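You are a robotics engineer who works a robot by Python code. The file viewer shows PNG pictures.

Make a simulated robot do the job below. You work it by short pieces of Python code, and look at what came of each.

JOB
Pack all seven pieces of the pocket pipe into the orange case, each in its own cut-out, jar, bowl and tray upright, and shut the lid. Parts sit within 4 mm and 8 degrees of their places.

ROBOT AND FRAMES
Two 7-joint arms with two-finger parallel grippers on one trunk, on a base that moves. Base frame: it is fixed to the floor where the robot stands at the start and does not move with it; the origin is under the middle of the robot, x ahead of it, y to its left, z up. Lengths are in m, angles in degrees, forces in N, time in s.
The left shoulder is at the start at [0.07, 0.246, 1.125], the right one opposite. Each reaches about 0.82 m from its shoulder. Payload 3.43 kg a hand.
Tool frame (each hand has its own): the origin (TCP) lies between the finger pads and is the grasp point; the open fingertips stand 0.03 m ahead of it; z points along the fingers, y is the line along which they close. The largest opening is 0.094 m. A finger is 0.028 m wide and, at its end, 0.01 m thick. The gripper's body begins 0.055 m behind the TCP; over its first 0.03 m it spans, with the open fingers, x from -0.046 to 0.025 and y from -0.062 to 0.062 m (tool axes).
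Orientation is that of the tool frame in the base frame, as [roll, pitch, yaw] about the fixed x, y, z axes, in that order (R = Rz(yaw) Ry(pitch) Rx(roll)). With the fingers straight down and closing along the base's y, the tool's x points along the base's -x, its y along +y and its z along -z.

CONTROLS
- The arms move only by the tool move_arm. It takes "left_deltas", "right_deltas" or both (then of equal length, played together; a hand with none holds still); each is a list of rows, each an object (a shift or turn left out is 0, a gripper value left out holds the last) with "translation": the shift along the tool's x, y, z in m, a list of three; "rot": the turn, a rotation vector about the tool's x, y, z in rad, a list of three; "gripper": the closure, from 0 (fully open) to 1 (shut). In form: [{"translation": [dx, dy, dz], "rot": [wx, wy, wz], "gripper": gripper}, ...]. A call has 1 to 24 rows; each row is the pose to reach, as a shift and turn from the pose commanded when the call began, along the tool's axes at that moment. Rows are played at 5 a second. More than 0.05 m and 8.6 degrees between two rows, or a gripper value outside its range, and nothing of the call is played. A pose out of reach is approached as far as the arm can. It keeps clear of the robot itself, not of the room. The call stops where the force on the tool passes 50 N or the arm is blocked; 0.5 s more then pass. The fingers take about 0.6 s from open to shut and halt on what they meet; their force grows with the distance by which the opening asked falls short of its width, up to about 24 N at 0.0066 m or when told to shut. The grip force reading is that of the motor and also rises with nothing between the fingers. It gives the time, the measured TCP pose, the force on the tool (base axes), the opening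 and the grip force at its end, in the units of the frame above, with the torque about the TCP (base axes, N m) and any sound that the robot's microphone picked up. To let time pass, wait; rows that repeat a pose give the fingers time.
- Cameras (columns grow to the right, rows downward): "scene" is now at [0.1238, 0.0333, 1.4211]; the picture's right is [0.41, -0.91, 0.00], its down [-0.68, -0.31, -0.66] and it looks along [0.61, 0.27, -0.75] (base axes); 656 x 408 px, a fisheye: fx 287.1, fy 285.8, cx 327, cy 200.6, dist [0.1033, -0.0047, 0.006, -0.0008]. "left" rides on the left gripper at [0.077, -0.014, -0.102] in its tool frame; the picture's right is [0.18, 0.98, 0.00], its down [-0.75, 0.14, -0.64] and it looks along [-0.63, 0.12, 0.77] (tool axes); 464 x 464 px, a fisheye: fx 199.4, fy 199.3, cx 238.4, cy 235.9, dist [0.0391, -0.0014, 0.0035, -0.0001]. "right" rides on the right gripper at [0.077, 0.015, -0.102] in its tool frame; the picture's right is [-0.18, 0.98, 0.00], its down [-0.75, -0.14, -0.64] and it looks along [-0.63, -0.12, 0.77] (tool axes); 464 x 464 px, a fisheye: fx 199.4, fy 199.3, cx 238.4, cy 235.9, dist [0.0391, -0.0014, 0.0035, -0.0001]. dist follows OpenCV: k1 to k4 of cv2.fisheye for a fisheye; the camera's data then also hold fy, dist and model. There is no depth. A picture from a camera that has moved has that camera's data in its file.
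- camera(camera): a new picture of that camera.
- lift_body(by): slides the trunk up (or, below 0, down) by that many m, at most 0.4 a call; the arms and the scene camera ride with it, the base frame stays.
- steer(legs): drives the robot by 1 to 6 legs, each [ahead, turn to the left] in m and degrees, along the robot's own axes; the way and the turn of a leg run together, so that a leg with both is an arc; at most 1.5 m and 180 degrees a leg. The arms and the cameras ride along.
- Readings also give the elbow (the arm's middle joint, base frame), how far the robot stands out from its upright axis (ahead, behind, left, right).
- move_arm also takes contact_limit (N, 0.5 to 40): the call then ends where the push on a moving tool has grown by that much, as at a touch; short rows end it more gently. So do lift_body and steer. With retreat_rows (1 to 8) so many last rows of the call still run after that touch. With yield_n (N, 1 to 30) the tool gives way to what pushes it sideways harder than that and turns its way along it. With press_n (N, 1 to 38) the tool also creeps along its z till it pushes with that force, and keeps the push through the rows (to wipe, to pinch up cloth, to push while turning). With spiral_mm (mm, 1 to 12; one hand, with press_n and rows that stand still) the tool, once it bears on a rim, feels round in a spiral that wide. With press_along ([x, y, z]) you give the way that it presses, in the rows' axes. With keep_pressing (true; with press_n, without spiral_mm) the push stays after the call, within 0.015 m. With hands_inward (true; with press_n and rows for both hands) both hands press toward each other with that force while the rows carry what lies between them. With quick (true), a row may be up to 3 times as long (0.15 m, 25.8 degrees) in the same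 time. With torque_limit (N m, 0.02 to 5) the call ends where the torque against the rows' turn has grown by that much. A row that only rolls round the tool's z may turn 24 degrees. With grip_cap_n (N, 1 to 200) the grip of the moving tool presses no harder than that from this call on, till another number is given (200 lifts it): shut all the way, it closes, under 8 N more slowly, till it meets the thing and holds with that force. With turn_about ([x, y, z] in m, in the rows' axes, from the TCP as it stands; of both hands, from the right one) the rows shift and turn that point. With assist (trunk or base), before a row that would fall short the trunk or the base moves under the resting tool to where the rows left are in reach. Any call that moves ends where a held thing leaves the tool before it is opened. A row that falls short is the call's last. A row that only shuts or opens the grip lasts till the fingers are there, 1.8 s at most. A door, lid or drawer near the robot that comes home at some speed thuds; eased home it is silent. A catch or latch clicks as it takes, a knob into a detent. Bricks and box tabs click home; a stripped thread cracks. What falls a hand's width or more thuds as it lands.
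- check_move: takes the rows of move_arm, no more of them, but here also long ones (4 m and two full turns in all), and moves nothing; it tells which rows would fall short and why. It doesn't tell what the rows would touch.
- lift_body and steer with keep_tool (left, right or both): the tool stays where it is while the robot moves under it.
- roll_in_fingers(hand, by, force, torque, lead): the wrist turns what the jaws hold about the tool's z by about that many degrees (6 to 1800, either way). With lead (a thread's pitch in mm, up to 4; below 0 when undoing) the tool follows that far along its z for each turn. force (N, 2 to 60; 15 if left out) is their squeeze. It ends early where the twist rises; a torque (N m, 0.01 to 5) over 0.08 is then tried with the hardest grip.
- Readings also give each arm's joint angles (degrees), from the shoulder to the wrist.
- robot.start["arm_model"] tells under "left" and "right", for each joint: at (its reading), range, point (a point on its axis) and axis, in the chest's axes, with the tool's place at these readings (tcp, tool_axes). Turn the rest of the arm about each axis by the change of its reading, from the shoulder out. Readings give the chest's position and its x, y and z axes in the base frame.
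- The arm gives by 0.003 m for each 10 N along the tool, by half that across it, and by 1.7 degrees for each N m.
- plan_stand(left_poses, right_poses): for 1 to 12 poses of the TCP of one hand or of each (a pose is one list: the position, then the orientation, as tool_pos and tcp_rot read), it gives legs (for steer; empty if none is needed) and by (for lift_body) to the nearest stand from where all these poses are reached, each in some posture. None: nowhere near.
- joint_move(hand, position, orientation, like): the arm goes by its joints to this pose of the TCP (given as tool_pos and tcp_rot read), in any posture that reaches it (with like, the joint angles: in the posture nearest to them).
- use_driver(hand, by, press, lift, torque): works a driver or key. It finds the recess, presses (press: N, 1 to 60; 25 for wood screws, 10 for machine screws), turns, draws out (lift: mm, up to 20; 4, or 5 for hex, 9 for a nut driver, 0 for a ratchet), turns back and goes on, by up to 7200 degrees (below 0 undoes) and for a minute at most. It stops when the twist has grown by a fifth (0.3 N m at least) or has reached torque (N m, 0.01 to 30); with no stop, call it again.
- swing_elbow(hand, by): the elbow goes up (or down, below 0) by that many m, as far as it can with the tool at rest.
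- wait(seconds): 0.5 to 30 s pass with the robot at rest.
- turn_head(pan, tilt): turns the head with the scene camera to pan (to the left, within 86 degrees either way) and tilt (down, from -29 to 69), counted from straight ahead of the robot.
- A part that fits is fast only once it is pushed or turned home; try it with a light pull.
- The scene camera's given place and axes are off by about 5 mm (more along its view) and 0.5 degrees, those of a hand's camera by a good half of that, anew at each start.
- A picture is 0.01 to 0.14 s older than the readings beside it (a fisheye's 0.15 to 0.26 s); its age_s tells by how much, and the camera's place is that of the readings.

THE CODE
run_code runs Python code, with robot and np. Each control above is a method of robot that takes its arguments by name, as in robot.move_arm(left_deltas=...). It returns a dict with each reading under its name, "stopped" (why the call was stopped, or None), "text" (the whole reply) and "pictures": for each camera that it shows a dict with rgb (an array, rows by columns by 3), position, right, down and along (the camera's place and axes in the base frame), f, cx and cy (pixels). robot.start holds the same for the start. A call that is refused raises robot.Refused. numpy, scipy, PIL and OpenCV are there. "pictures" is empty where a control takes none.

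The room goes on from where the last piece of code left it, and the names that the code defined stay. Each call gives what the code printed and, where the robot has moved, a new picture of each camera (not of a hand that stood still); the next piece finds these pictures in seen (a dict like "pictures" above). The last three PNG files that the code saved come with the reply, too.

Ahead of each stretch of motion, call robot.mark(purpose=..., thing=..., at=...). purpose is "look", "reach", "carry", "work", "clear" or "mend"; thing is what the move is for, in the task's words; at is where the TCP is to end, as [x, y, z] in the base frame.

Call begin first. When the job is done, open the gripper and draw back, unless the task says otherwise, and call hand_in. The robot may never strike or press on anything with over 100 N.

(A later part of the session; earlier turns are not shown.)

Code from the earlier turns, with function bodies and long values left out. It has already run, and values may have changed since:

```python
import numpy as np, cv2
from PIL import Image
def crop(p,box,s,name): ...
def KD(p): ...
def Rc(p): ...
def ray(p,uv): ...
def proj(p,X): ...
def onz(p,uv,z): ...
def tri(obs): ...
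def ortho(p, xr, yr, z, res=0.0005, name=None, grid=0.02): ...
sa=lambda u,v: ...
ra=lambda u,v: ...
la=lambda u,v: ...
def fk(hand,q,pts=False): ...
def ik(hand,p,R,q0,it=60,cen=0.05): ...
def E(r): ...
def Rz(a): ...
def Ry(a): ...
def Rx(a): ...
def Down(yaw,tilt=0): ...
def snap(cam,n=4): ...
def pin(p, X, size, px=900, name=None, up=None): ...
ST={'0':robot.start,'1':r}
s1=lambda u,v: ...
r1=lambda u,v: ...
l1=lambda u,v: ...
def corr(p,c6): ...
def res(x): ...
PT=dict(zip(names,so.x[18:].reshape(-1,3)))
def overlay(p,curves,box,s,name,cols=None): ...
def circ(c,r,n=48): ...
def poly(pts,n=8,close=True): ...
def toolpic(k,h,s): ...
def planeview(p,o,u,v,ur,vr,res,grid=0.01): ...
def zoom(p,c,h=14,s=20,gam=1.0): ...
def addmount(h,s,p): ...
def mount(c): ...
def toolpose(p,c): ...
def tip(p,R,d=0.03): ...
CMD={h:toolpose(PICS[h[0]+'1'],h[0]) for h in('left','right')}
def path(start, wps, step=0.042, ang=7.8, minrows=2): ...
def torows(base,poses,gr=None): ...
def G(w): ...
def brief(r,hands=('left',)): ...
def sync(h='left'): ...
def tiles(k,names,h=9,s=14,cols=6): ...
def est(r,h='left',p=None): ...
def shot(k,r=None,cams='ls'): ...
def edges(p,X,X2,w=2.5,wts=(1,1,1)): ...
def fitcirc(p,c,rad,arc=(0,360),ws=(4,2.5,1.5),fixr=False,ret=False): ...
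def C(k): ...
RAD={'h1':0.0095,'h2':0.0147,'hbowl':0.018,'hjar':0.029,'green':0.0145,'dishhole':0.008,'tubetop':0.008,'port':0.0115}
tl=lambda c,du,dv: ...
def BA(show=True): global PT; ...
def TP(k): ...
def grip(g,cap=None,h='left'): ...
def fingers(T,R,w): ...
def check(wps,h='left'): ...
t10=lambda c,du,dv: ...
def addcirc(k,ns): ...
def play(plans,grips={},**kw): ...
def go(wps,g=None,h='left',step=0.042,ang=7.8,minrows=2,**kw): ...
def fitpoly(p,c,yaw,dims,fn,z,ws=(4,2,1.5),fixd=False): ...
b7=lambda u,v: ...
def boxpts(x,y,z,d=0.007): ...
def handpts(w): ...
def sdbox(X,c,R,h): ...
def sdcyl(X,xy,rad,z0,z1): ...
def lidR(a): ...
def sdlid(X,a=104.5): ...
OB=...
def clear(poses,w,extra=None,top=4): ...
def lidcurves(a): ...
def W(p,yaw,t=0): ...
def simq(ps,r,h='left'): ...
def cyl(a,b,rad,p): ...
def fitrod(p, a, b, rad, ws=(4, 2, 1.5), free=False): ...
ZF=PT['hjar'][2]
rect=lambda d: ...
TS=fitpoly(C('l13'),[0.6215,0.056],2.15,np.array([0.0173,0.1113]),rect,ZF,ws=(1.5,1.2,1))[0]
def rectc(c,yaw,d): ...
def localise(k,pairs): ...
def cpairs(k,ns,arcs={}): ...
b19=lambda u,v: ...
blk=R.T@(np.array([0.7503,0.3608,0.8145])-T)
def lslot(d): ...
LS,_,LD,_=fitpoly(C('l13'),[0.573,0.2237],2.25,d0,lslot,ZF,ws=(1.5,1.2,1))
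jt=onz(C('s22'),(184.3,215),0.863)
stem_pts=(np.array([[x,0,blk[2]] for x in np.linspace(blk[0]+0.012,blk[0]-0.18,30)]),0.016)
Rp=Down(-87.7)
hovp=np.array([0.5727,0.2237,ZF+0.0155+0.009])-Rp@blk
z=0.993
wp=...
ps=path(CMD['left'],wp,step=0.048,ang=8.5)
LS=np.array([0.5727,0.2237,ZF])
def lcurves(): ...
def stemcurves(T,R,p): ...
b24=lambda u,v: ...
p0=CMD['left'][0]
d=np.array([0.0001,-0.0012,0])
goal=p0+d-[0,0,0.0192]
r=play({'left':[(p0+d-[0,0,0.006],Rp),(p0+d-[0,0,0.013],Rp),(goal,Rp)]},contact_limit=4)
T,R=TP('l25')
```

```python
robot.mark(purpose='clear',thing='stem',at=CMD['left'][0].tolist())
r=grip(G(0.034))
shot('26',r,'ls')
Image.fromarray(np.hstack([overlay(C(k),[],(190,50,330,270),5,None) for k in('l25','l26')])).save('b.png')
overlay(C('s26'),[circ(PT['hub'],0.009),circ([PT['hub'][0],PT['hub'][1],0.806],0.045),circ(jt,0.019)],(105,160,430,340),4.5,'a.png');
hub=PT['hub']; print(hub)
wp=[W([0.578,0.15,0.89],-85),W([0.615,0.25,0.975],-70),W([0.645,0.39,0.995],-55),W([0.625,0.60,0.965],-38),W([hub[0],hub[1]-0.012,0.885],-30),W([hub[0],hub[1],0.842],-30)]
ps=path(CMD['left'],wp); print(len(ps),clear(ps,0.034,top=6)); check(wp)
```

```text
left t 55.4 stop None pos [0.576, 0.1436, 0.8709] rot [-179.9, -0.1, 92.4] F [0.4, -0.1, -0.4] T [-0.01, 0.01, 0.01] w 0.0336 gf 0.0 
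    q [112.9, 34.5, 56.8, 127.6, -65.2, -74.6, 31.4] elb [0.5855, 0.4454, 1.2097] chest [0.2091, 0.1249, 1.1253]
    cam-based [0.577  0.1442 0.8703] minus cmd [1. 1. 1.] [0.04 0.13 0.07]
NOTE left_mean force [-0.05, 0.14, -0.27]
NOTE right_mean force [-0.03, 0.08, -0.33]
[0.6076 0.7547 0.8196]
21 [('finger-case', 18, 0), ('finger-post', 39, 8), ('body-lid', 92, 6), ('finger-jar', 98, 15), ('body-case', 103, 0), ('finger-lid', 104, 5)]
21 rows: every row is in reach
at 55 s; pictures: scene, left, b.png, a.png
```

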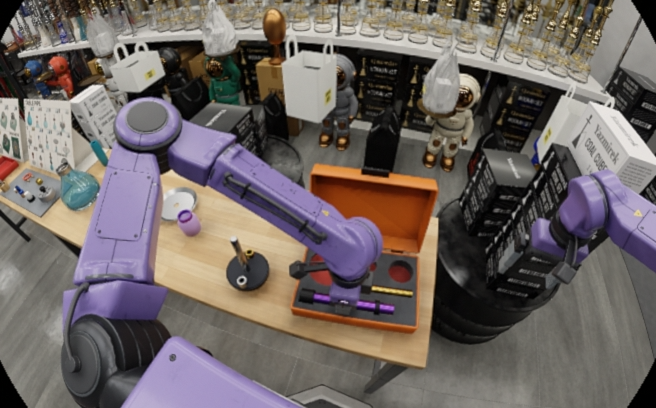

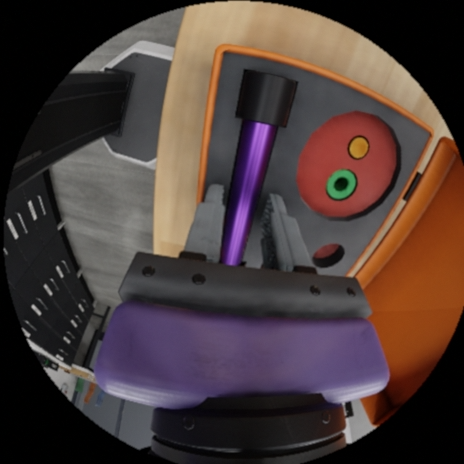

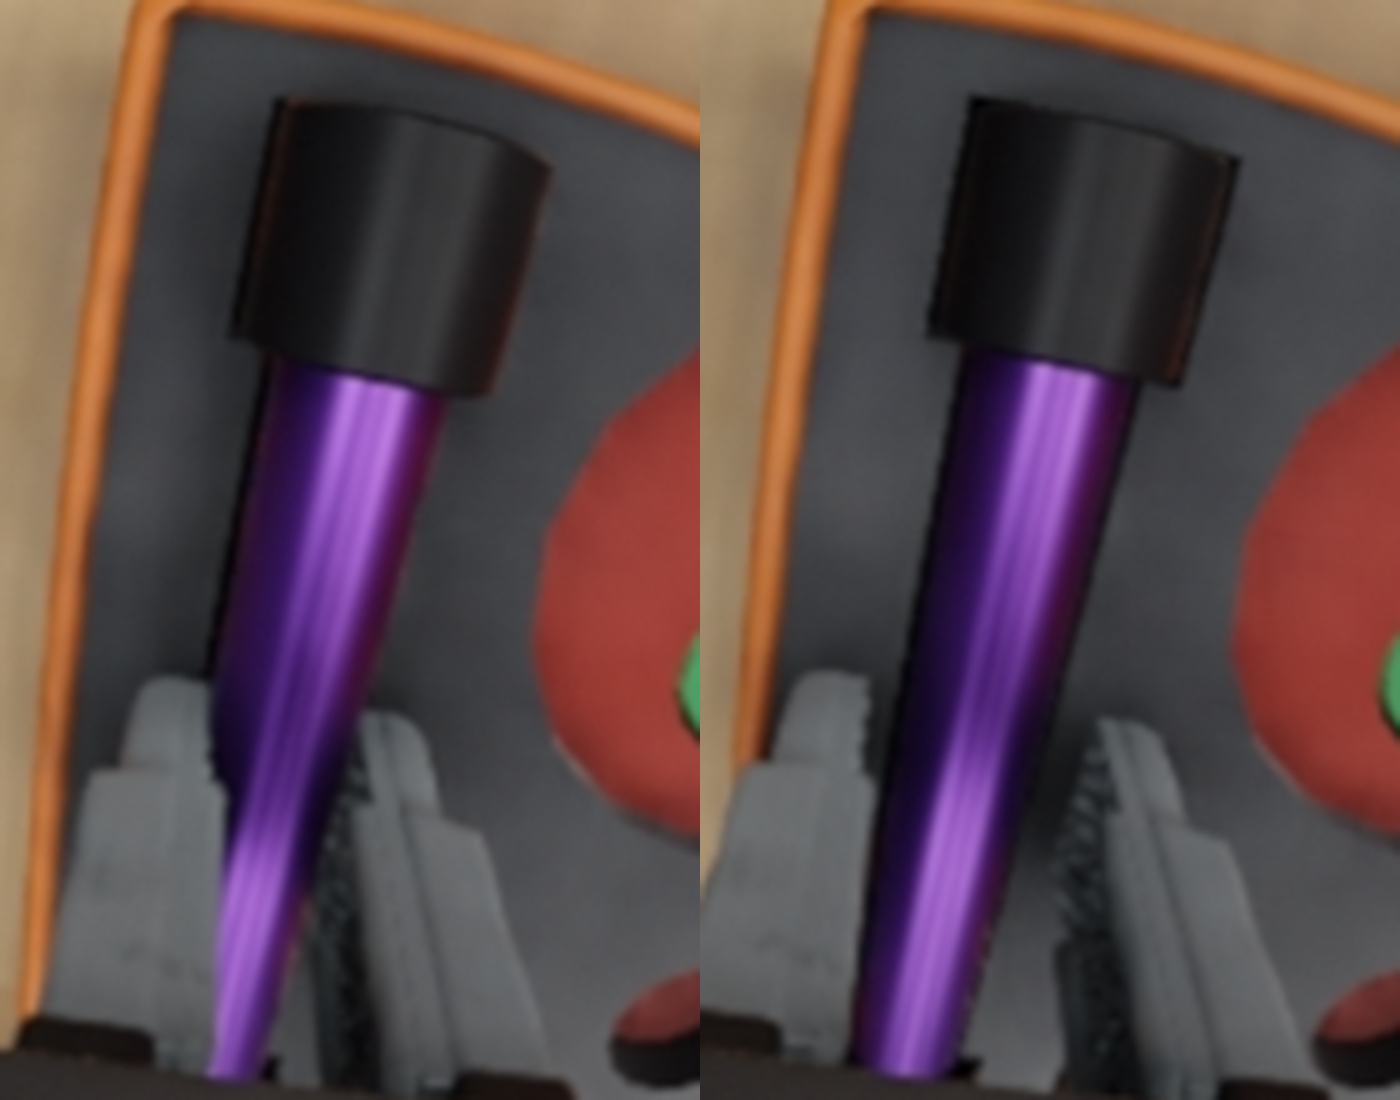

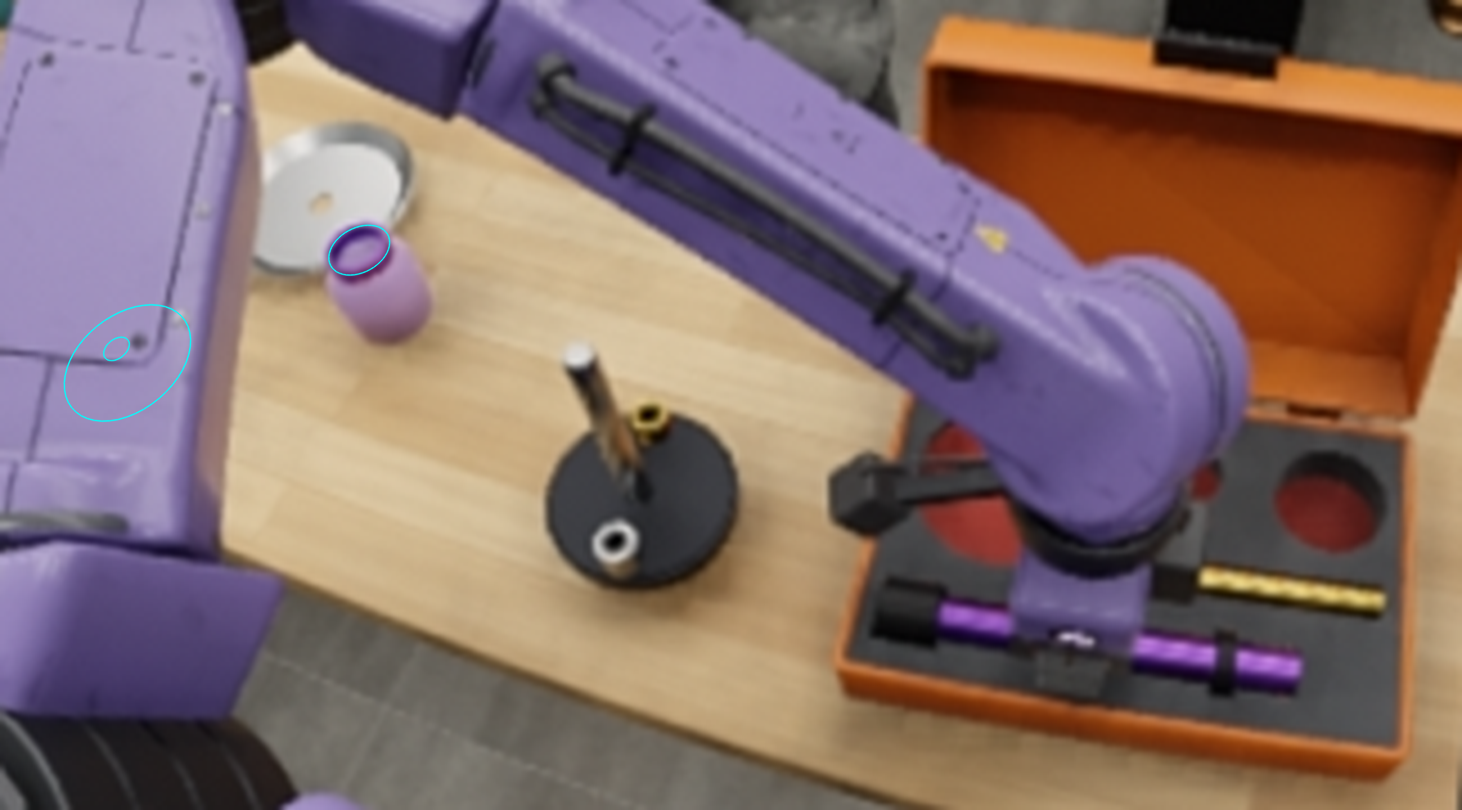

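```python
robot.mark(purpose='reach',thing='tray',at=[hub[0],hub[1],0.836])
r=go(wp)
shot('27',r,'ls')
cv=[circ(hub,0.009),circ([hub[0],hub[1],0.806],0.045)]
Image.fromarray(np.hstack([overlay(C('l27'),x,(180,125,310,255),5.5,None) for x in(cv,[])])).save('b.png')
ax=LS-[0,0,0.0025]; dl=Rz(2.3)@[0,1,0]
Image.fromarray(np.vstack([overlay(C('s27'),x,(285,270,425,335),9,None) for x in(cyl(ax+0.015*dl,ax-0.015*dl,0.0155,C('s27'))+cyl(ax-0.015*dl,ax-0.184*dl,0.0105,C('s27')),[])])).save('a.png')
```

```text
21 rows: every row is in reach
left t 60.1 stop None pos [0.607, 0.755, 0.8718] rot [-179.7, 0.0, 149.8] F [-0.3, 0.7, -0.1] T [-0.02, 0.02, -0.01] w 0.0336 gf 0.1 
    q [141.4, 123.0, 58.0, 86.6, -71.1, -127.2, -4.9] elb [0.3055, 0.619, 1.0107] chest [0.2091, 0.1252, 1.1255]
    cam-based [0.6084 0.7556 0.8722] minus cmd [0.7 0.9 0.2] [-0.29  0.16 -0.26]
at 60 s; pictures: scene, left, b.png, a.png
```

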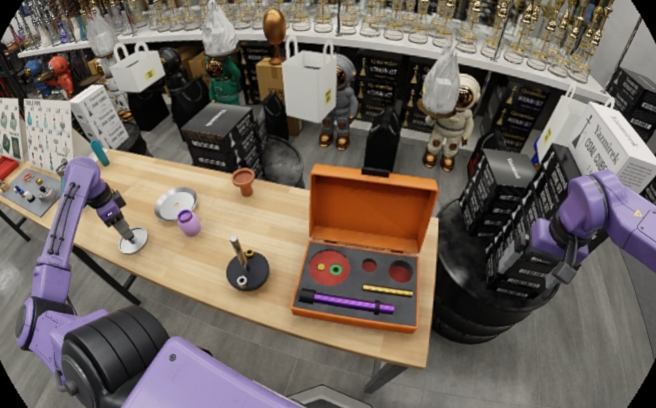

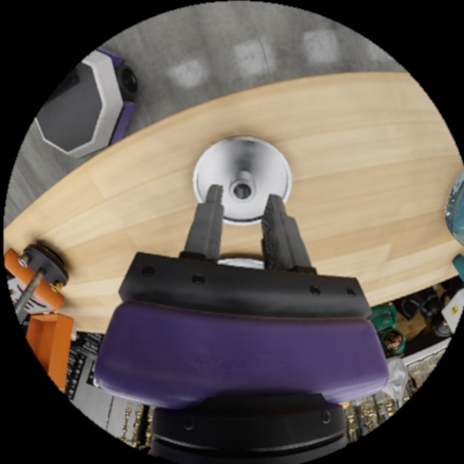

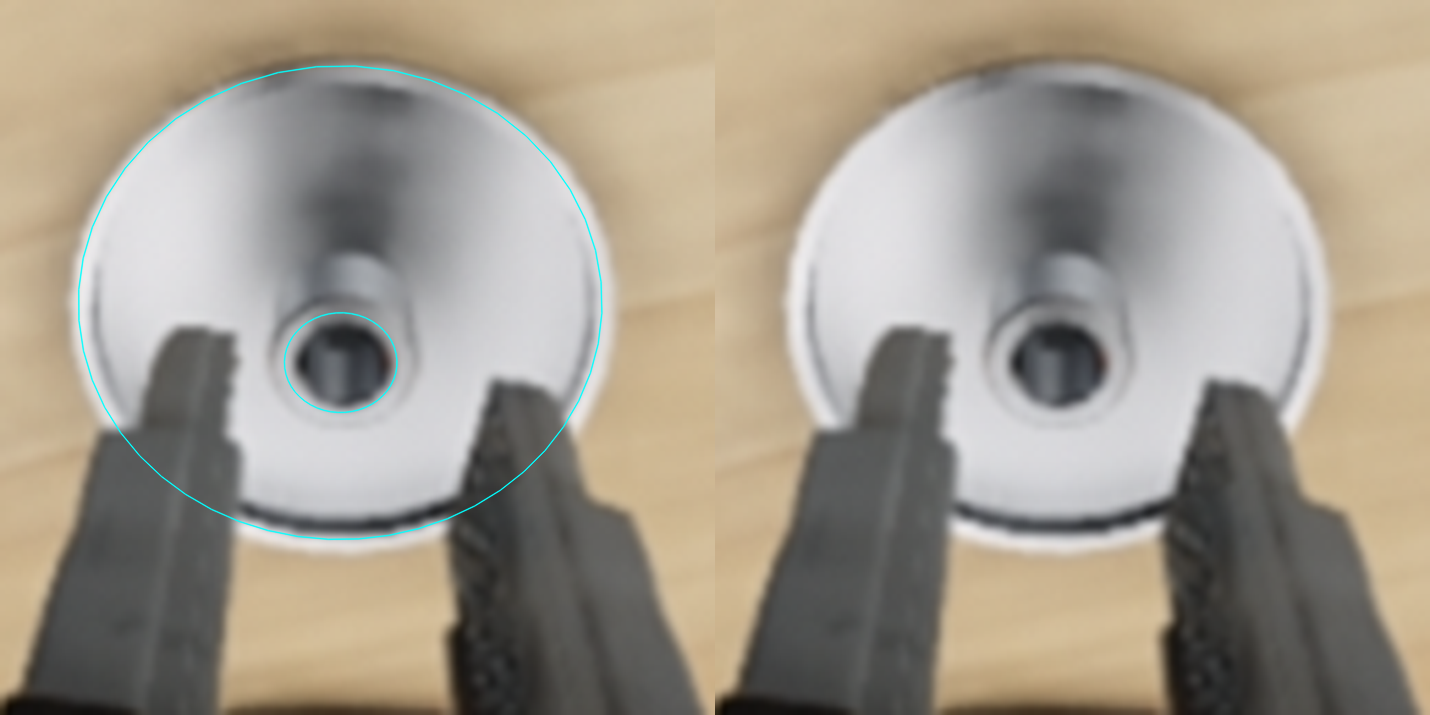

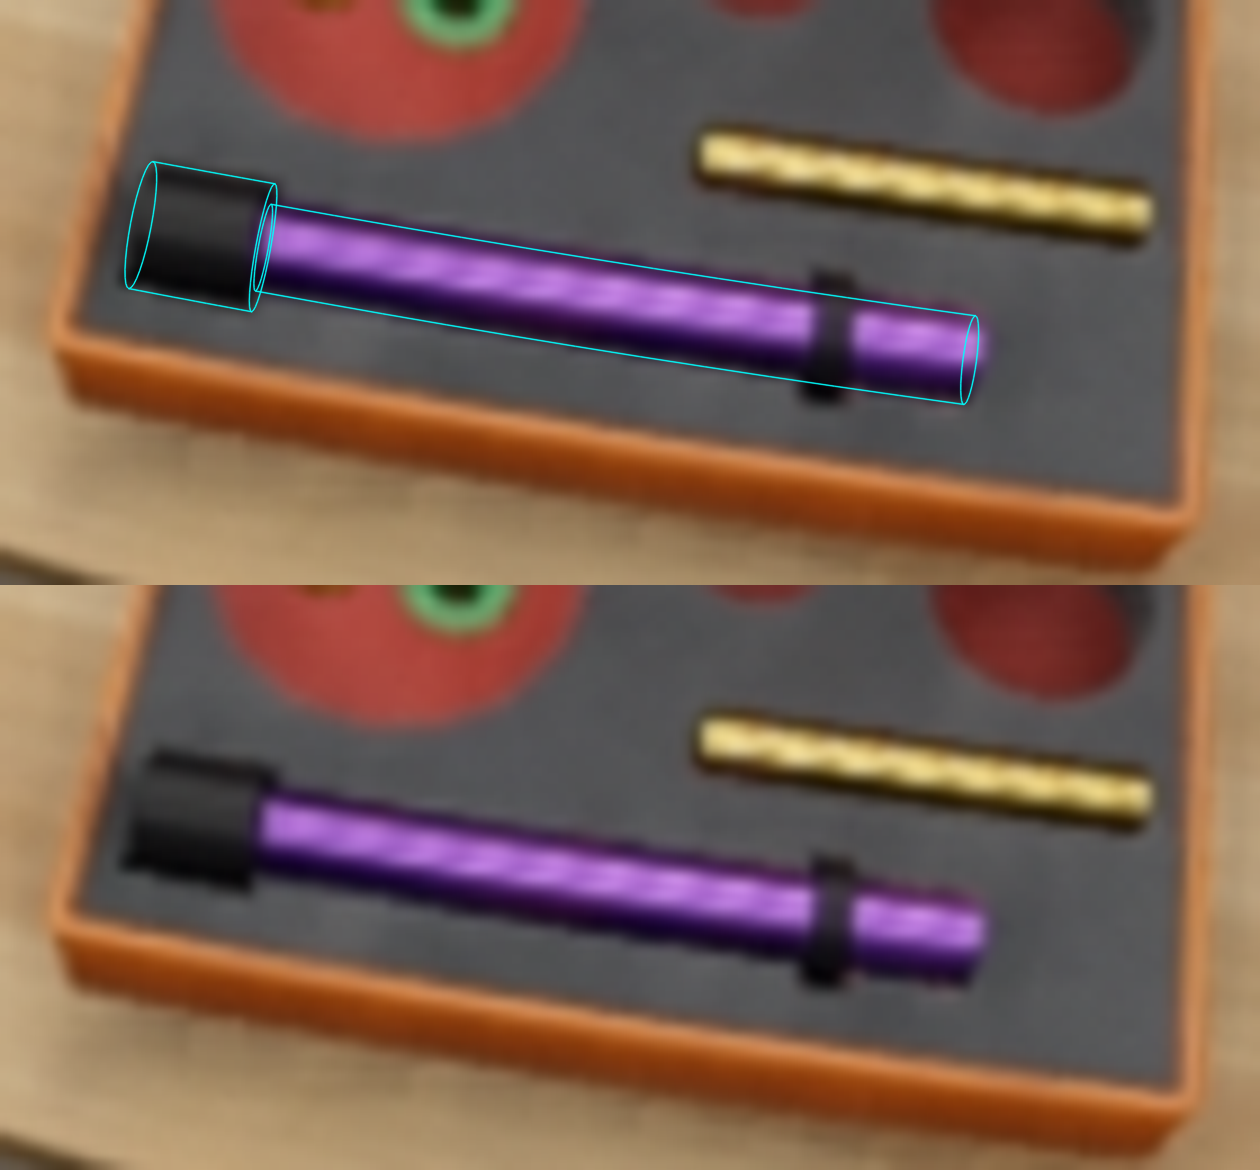

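```python
c,rad,m=fitcirc(C('l27'),[hub[0],hub[1],0.807],0.046,arc=((-45,-15),(70,240)),ws=(2,1.2,1)); print(c,rad,m)
T,R=TP('l27'); Rt=Down(-30)
goal=np.r_[CMD['left'][0][:2]+(c-T)[:2],0.837]
robot.mark(purpose='reach',thing='tray',at=goal.tolist())
ps_out=ps
ps=path(CMD['left'],[(goal,Rt)],step=0.025)
assert check([(goal,Rt)])
r=play({'left':ps+[ps[-1]]},{'left':[None]*len(ps)+[1.0]},grip_cap_n=15)
shot('28',r,'ls')
c,rad,m=fitcirc(C('l28'),c,0.046,arc=((-38,-22),(70,240)),ws=(3,1.2,1)); print(c,rad,m)
T,R=TP('l28'); tray_t=R.T@(c-T); print(tray_t)
Image.fromarray(np.hstack([overlay(C('l28'),x,(180,135,310,265),5.5,None) for x in([circ(c,rad)],[])])).save('b.png')
def simarm(ps,r,h='left',cen=0.0,show=True):
    q=r[h+'_joint angles']; Ca=np.array(r['chest axes']).T; best={}
    for i,(p,R) in enumerate(ps):
        q,e,m=ik(h,Ca.T@(p-r['chest position']),Ca.T@R,q,it=12,cen=cen)
        el=Ca@fk(h,q,True)[2][3][0]+r['chest position']; X=np.linspace(el,p-0.19*R[:,2],20)
        d={n:OB[n](X).min()-0.06 for n in('post','lid','table')}
        if show and (i%2==0 or i==len(ps)-1): print(i,q.round(0),round(e,3),el.round(2),{n:round(v*1000) for n,v in d.items()})
    return q
print(simarm(ps_out,ST['26'],show=False))
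hovp=np.r_[PT['htray'][:2],ZF+0.008+0.008]-Rt@tray_t
wp=[W([0.609,0.745,0.87],-30),W([0.625,0.62,0.96],-30),W([0.655,0.45,1.0],-30),W([0.657,0.30,0.99],-30),(hovp+[0,0.022,0.07],Rt),(hovp,Rt)]
tray_pts=(tray_t+circ([0,0,0.008],0.046),0)
ps=path(CMD['left'],wp); print(len(ps),clear(ps,0.022,tray_pts,top=6)); check(wp); simarm(ps,r)
```

```text
[0.6088 0.7548 0.807 ] 0.046615602151651975 0.10030809719163572
3 rows: every row is in reach
left t 62.2 stop None pos [0.6092, 0.7549, 0.8377] rot [-179.9, 0.1, 149.9] F [-0.1, 0.6, 0.7] T [0.07, -0.04, 0.0] w 0.0229 gf 13.7 
    q [144.1, 125.0, 53.2, 85.0, -77.0, -121.5, -9.2] elb [0.3054, 0.6136, 0.9938] chest [0.2088, 0.1259, 1.1237]
    cam-based [0.6089 0.7551 0.8378] minus cmd [0.9 1.2 0.8] [-0.11  0.03 -0.21]
[0.6099 0.7549 0.807 ] 0.047092844106866025 0.08125737886205522
[-0.0009  0.0004  0.0308]
[ 170.      135.3442   55.9611   86.8695  -76.2184 -156.7339    4.938 ]
20 [('held-case', 9, 19), ('finger-case', 18, 19), ('held-lid', 26, 19), ('held-post', 31, 12), ('body-lid', 45, 19), ('finger-post', 46, 11)]
20 rows: every row is in reach
0 [ 143.  124.   56.   87.  -74. -124.   -7.] 0.0 [0.31 0.62 1.  ] {'post': 277, 'lid': 453, 'table': 142}
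2 [ 136.  120.   65.   93.  -60. -136.    7.] 0.0 [0.3  0.63 1.03] {'post': 285, 'lid': 445, 'table': 169}
4 [ 127.  117.   73.  105.  -47. -141.   25.] 0.0 [0.3  0.63 1.05] {'post': 268, 'lid': 394, 'table': 195}
6 [ 120.  112.   79.  114.  -38. -142.   40.] 0.0 [0.32 0.64 1.08] {'post': 242, 'lid': 337, 'table': 221}
8 [ 117.  102.   82.  119.  -33. -139.   53.] 0.0 [0.36 0.64 1.1 ] {'post': 219, 'lid': 282, 'table': 247}
10 [ 116.   92.   81.  123.  -32. -133.   63.] 0.0 [0.4  0.63 1.13] {'post': 199, 'lid': 230, 'table': 270}
12 [ 115.   79.   80.  125.  -35. -124.   71.] 0.0 [0.46 0.61 1.15] {'post': 184, 'lid': 186, 'table': 296}
14 [ 112.   65.   80.  124.  -40. -114.   77.] 0.0 [0.51 0.57 1.17] {'post': 172, 'lid': 156, 'table': 316}
16 [ 104.   55.   78.  122.  -51. -103.   80.] 0.0 [0.55 0.53 1.16] {'post': 135, 'lid': 112, 'table': 282}
18 [ 97.  51.  76. 120. -61. -97.  80.] 0.0 [0.57 0.52 1.14] {'post': 99, 'lid': 78, 'table': 229}
19 [ 96.  51.  76. 120. -63. -95.  79.] 0.0 [0.57 0.51 1.14] {'post': 91, 'lid': 72, 'table': 218}
at 62 s; pictures: scene, left, b.png
```

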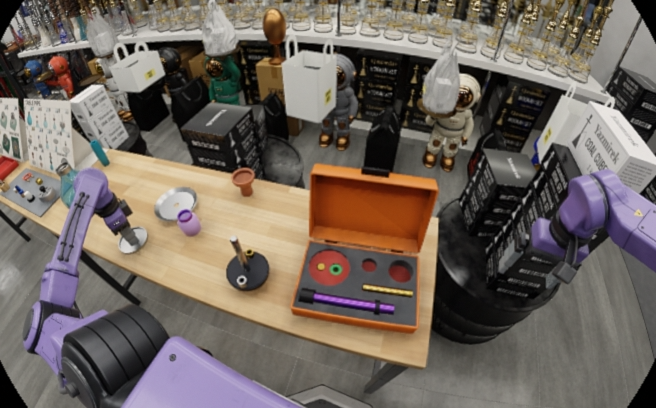

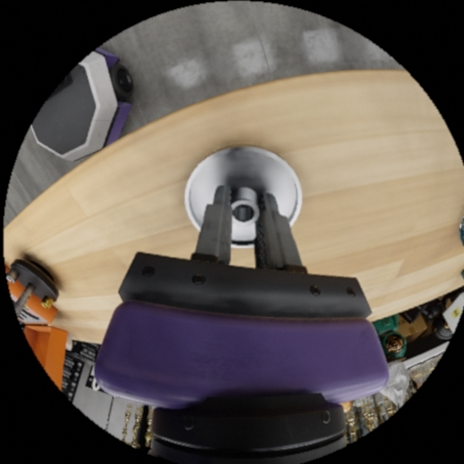

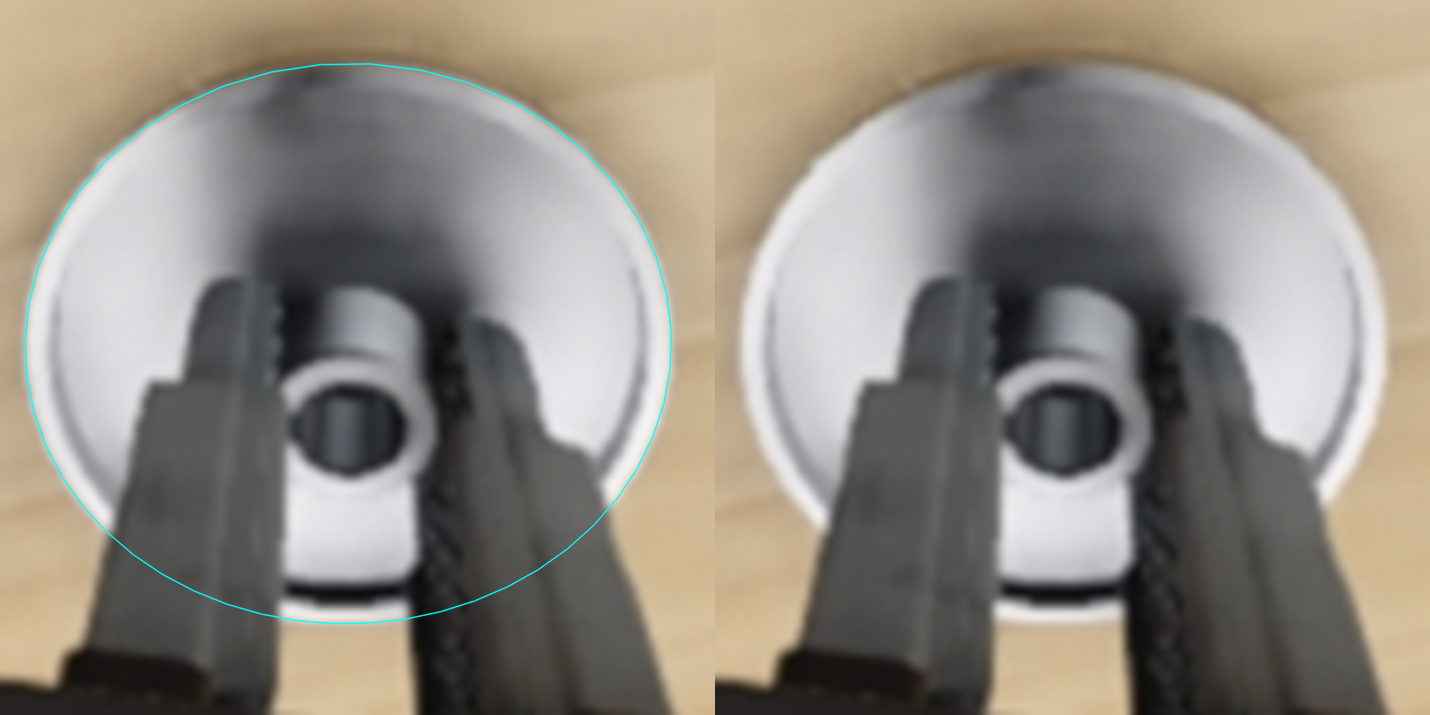

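```python
ob=[];oh=[]
for k,arc in(('l27',((-45,-15),(70,240))),('l28',((-38,-22),(70,240))),('l3',(-20,220)),('l4',(-10,220)),('l6',(0,360)),('l2',(0,360)),('l1',(0,360)),('s1',(0,360))):
    cc,rr,m=fitcirc(C(k),[0.6075,0.755,0.81],0.046,arc=arc,ws=(2,1.2,1)); ob.append((C(k),proj(C(k),cc)))
    ch,rh,mh=fitcirc(C(k),[0.6078,0.755,0.82],0.0075,ws=(2.5,1.5,1)); oh.append((C(k),proj(C(k),ch)))
    print(k,cc,round(rr,4),round(m,2),'|',ch,round(rh,4),round(mh,2),'diff',((cc-ch)[:2]*1000).round(1))
print(tri(ob[:5])); print(tri(oh[:5]))
```

```text
l27 [0.6074 0.7553 0.81  ] 0.0458 0.1 | [0.608 0.755 0.82 ] 0.0076 0.09 diff [-0.6  0.3]
l28 [0.6082 0.7555 0.81  ] 0.046 0.08 | [0.609  0.7551 0.82  ] 0.0077 0.1 diff [-0.9  0.4]
l3 [0.6077 0.7535 0.81  ] 0.0468 0.1 | [0.6078 0.7547 0.82  ] 0.0069 0.08 diff [-0.1 -1.2]
l4 [0.6066 0.7513 0.81  ] 0.0463 0.1 | [0.6065 0.7532 0.82  ] 0.0066 0.09 diff [ 0.  -1.9]
l6 [0.6071 0.7512 0.81  ] 0.0444 0.12 | [0.6079 0.7556 0.82  ] 0.0056 0.1 diff [-0.8 -4.4]
l2 [0.6074 0.7516 0.81  ] 0.0443 0.08 | [0.6076 0.7548 0.82  ] 0.0068 0.1 diff [-0.1 -3.1]
l1 [0.6074 0.7523 0.81  ] 0.0444 0.09 | [0.608  0.7548 0.82  ] 0.0066 0.09 diff [-0.7 -2.6]
s1 [0.6061 0.7526 0.81  ] 0.0449 0.09 | [0.608  0.7552 0.82  ] 0.0052 0.09 diff [-1.9 -2.6]
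(array([0.6087, 0.7547, 0.8075]), [[-0.1, 0.2], [-0.8, -0.8], [-0.2, -0.5], [0.9, 0.2], [-0.2, 0.6]])
(array([0.6081, 0.755 , 0.8197]), [[0.1, -0.0], [-0.6, -1.2], [-0.0, 0.1], [0.5, 1.1], [-0.3, -0.0]])
at 62 s; pictures: none, as the robot has not moved
```

```python
tray_t=R.T@(np.array([0.6091,0.7552,0.8084])-T); print(tray_t)
hovp=np.r_[PT['htray'][:2],ZF+0.0094+0.008]-Rt@tray_t-[0.0006,0.0008,0.0007]
wp=[W([0.609,0.745,0.87],-30),W([0.625,0.62,0.96],-30),W([0.655,0.45,1.0],-30),W([0.657,0.30,0.99],-30),(hovp+[0,0.022,0.07],Rt),(hovp,Rt)]
robot.mark(purpose='carry',thing='tray',at=(hovp-[0,0,0.016]).tolist())
r=go(wp)
shot('29',r,'ls')
T,R=TP('l29')
cv=[circ(PT[n],RAD[n]) for n in('hbowl','hjar','htray')]+[circ(T+R@tray_t,0.0463),PT['foamFL']]
overlay(C('l29'),cv,(70,50,360,320),4.5,'b.png');
overlay(C('l29'),[],(170,125,320,265),7,'a.png');
```

```text
[-0.0001  0.0002  0.0294]
20 rows: every row is in reach
left t 66.8 stop None pos [0.6533, 0.1945, 0.8856] rot [-179.9, 0.2, 149.9] F [0.0, -0.7, -1.4] T [-0.02, 0.01, -0.01] w 0.0228 gf 14.3 
    q [95.8, 50.8, 75.4, 120.0, -63.4, -94.9, 78.9] elb [0.568, 0.5154, 1.1383] chest [0.2086, 0.1248, 1.1255]
    cam-based [0.6526 0.1944 0.8857] minus cmd [-0.2  1.4  0.4] [-0.08 -0.02 -0.12]
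at 67 s; pictures: scene, left, b.png, a.png
```

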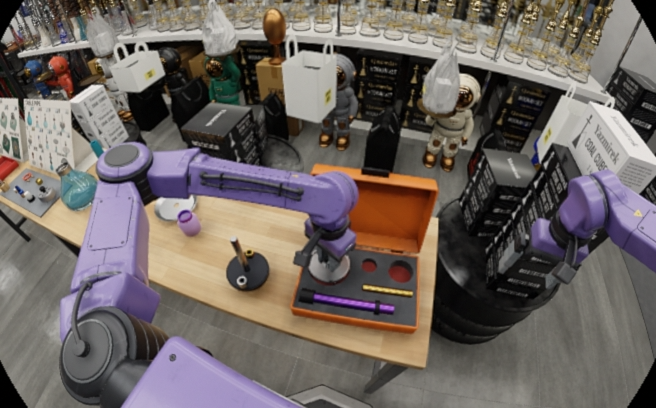

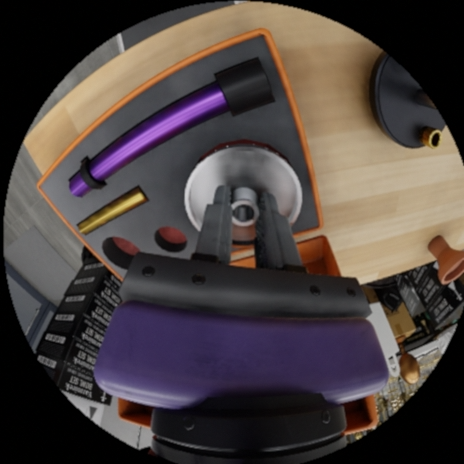

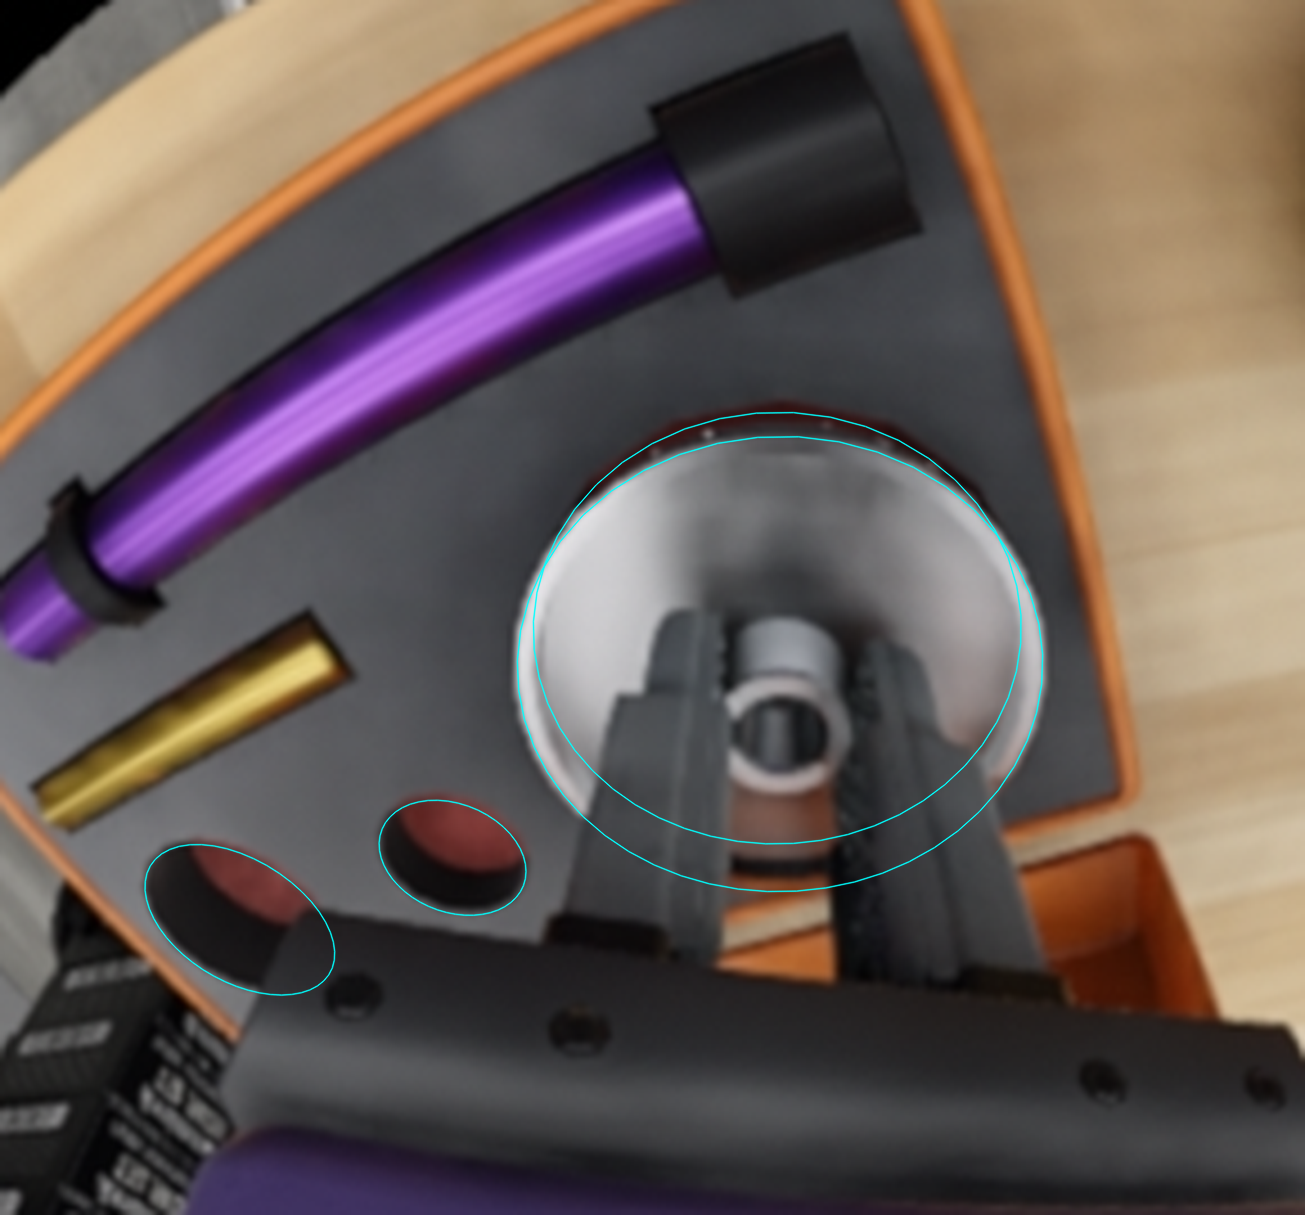

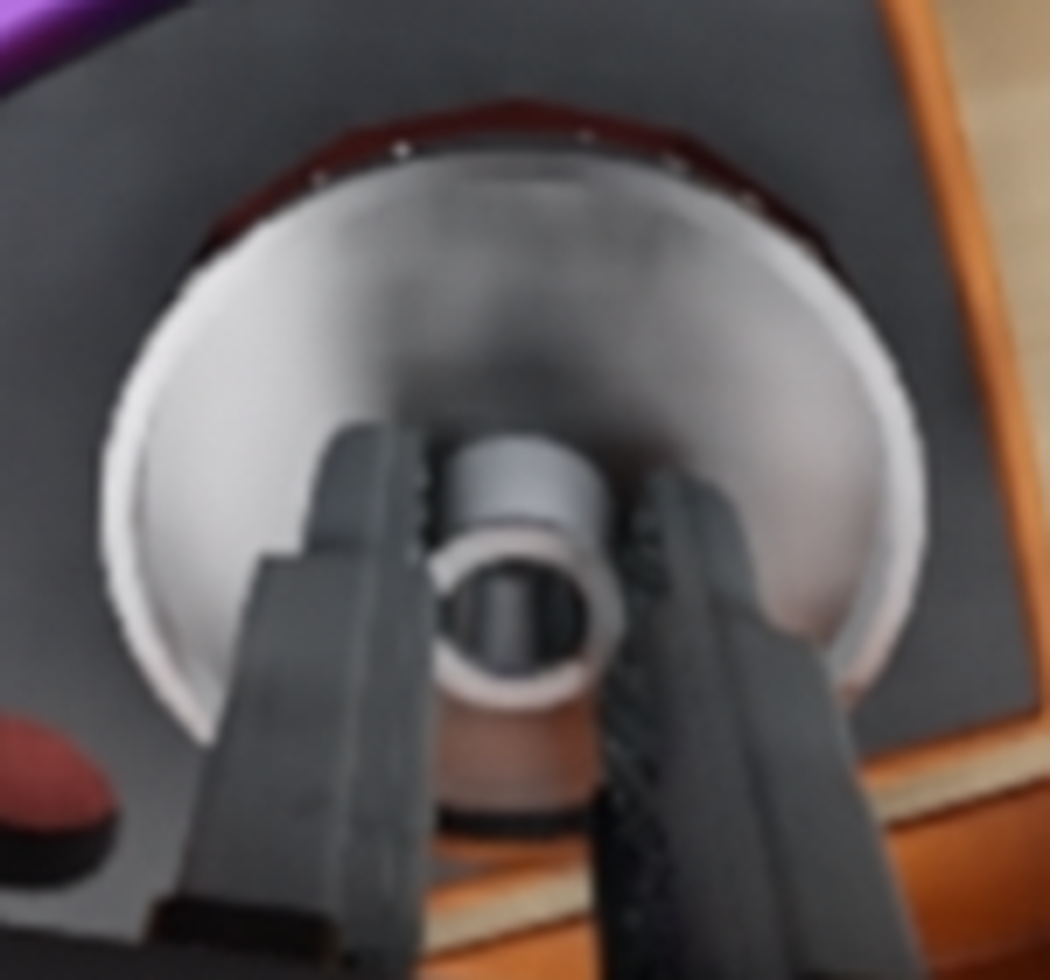

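```python
b29=lambda u,v:(70+(u+.5)/4.5-.5,50+(v+.5)/4.5-.5)
lc=lambda x,y:LS+Rz(2.3)@[x,y,0]; tc=lambda x,y:TS+Rz(2.3)@[x,y,0]
pairs=cpairs('l29',['hbowl'])+[(lc(-.01675,.016),b29(848,31)),(lc(.01675,.016),b29(924,231)),(lc(.01675,-.016),b29(735,298)),(lc(-.01675,-.016),b29(647,106)),(tc(-.0089,.0557),b29(309,607)),(tc(.0089,.0557),b29(357,677))]
localise('l29',pairs)
T,R=TP('l29'); err=T+R@tray_t-PT['htray']; print(err)
overlay(C('l29'),[circ(PT['htray'],0.047),circ(T+R@tray_t,0.0463)],(170,125,320,265),7,'a.png');
```

```text
hbowl [0.676  0.1059 0.8392] 0.0178 0.08
loc l29 [-0.5  0.8  0.9] [-0.07 -0.   -0.01] res [-0.   0.1  0.1 -0.2  0.2 -0.3 -0.3  0.2  0.1  0.4 -0.1 -0.1  0.1 -0.1]
[ 0.0002 -0.0003  0.017 ]
at 67 s; pictures: a.png
```

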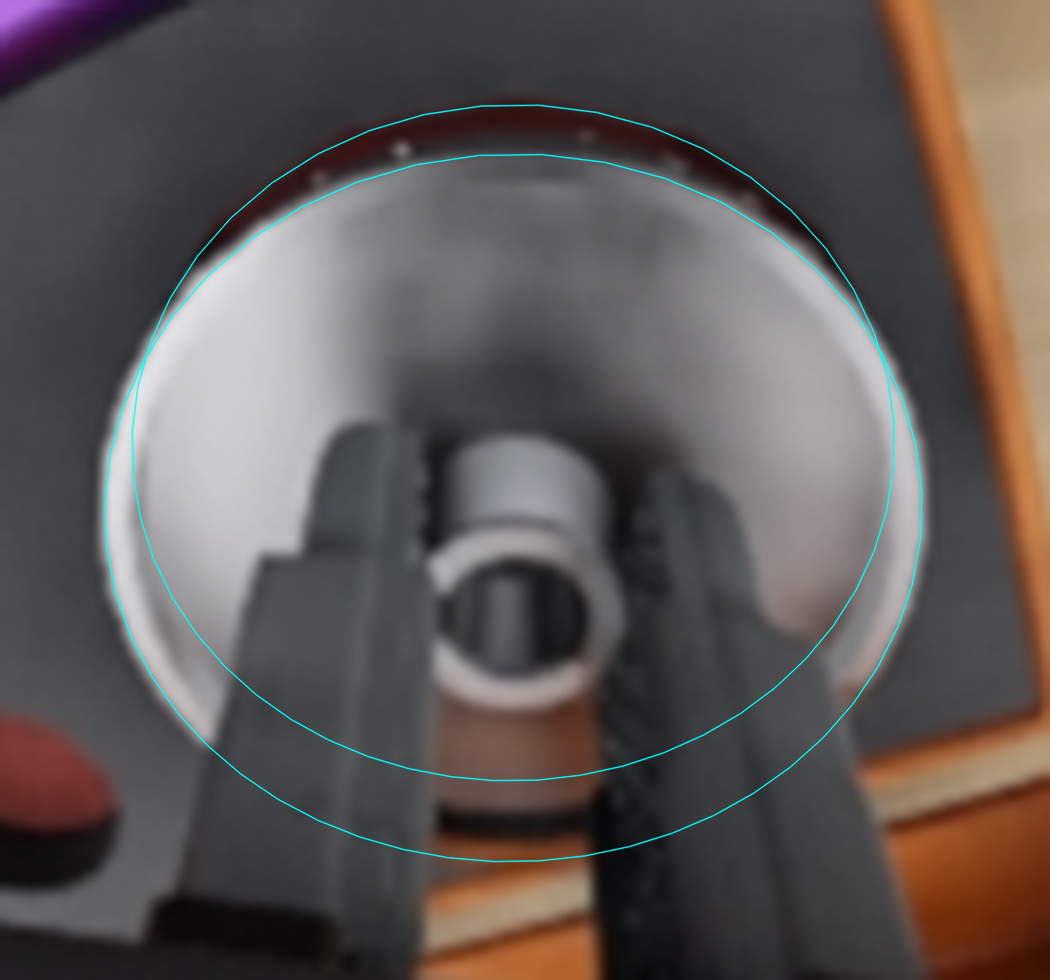

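```python
p0=CMD['left'][0]; d=np.array([-0.0002,0.0003,0]); goal=p0+d-[0,0,0.0162]
robot.mark(purpose='carry',thing='tray',at=goal.tolist())
r=play({'left':[(p0+d-[0,0,0.006],Rt),(p0+d-[0,0,0.012],Rt),(goal,Rt)]},contact_limit=4)
shot('30',r,'ls'); print(goal,est(r)[2])
overlay(C('l30'),[],(170,125,320,265),7,'a.png');
```

```text
left t 67.8 stop None pos [0.6533, 0.1929, 0.8701] rot [180.0, 0.2, 149.9] F [0.2, 0.0, 0.1] T [-0.02, -0.03, -0.03] w 0.0228 gf 14.4 
    q [94.2, 50.4, 74.2, 119.4, -66.2, -92.8, 78.1] elb [0.5727, 0.5103, 1.1333] chest [0.2087, 0.1248, 1.1255]
    cam-based [0.653  0.1955 0.8697] minus cmd [0.4 2.2 0.6] [-0.13 -0.01 -0.17]
[0.6526 0.1933 0.869 ] (array([0.653 , 0.1955, 0.8697]), array([0.6533, 0.1929, 0.8701]), array([0.6525, 0.194 , 0.8696]))
at 68 s; pictures: scene, left, a.png
```

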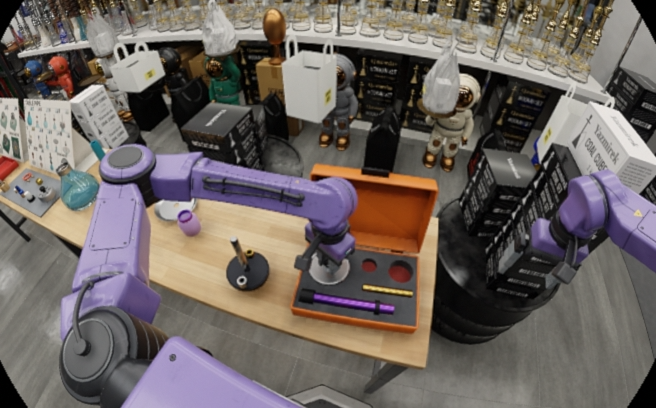

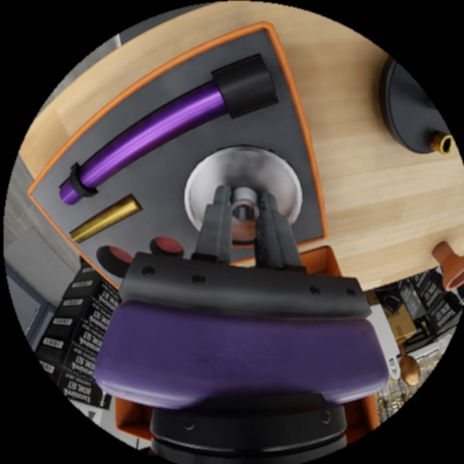

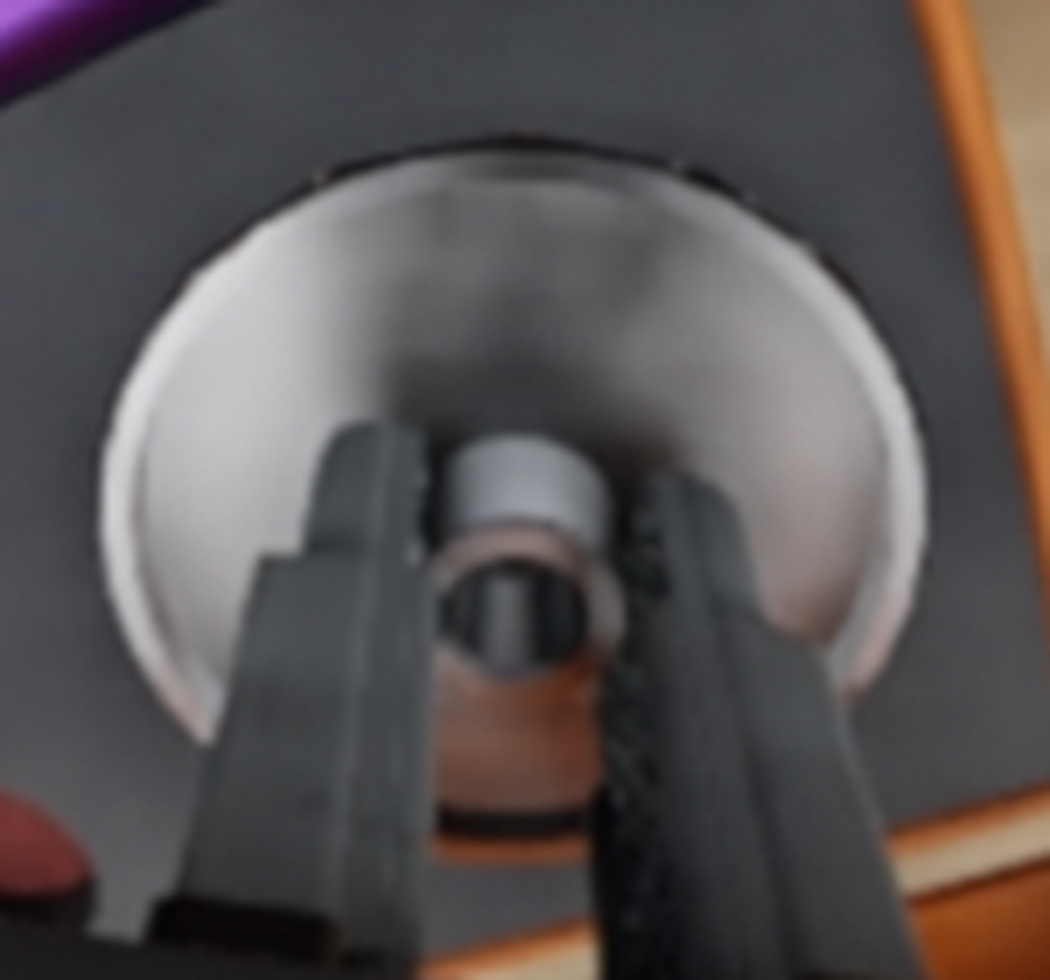

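```python
robot.mark(purpose='clear',thing='tray',at=CMD['left'][0].tolist())
r=grip(G(0.036))
shot('31',r,'lsr')
Image.fromarray(np.hstack([overlay(C(k),[],(175,130,315,260),5,None) for k in('l30','l31')])).save('a.png')
j0=PT['jartop']
ims=[pin(C('r0'),j0-[0,0,.03],0.1,350)[0],pin(C('r1'),j0-[0,0,.03],0.1,350)[0],pin(C('l6'),jt-[0,0,.03],0.1,350)[0],pin(C('l17'),[0.848,0.08,0.825],0.1,350)[0]]
Image.fromarray(np.hstack(ims)).save('b.png')
X=[1.0,-0.35,0.75]
PV={k:pin(C(k),X,1.0,480) for k in('s0','s31','r0','r31','l19','l17')}
ims=[v[0] for v in PV.values()]
Image.fromarray(np.vstack([np.hstack(ims[:3]),np.hstack(ims[3:])])).save('c.png')
```

```text
left t 68.4 stop None pos [0.6534, 0.1928, 0.87] rot [-179.9, 0.2, 149.9] F [-0.3, -0.8, -0.1] T [0.02, 0.02, -0.01] w 0.0359 gf 0.2 
    q [94.2, 50.4, 74.2, 119.3, -66.2, -92.8, 78.1] elb [0.5727, 0.5103, 1.1333] chest [0.2086, 0.1248, 1.1255]
    cam-based [0.6531 0.1953 0.8695] minus cmd [0.5 2.  0.4] [-0.14 -0.   -0.15]
NOTE left_mean force [0.29, 0.18, -0.43]
NOTE right_mean force [0.28, -0.31, 0.11]
at 68 s; pictures: scene, left, a.png, b.png, c.png
```

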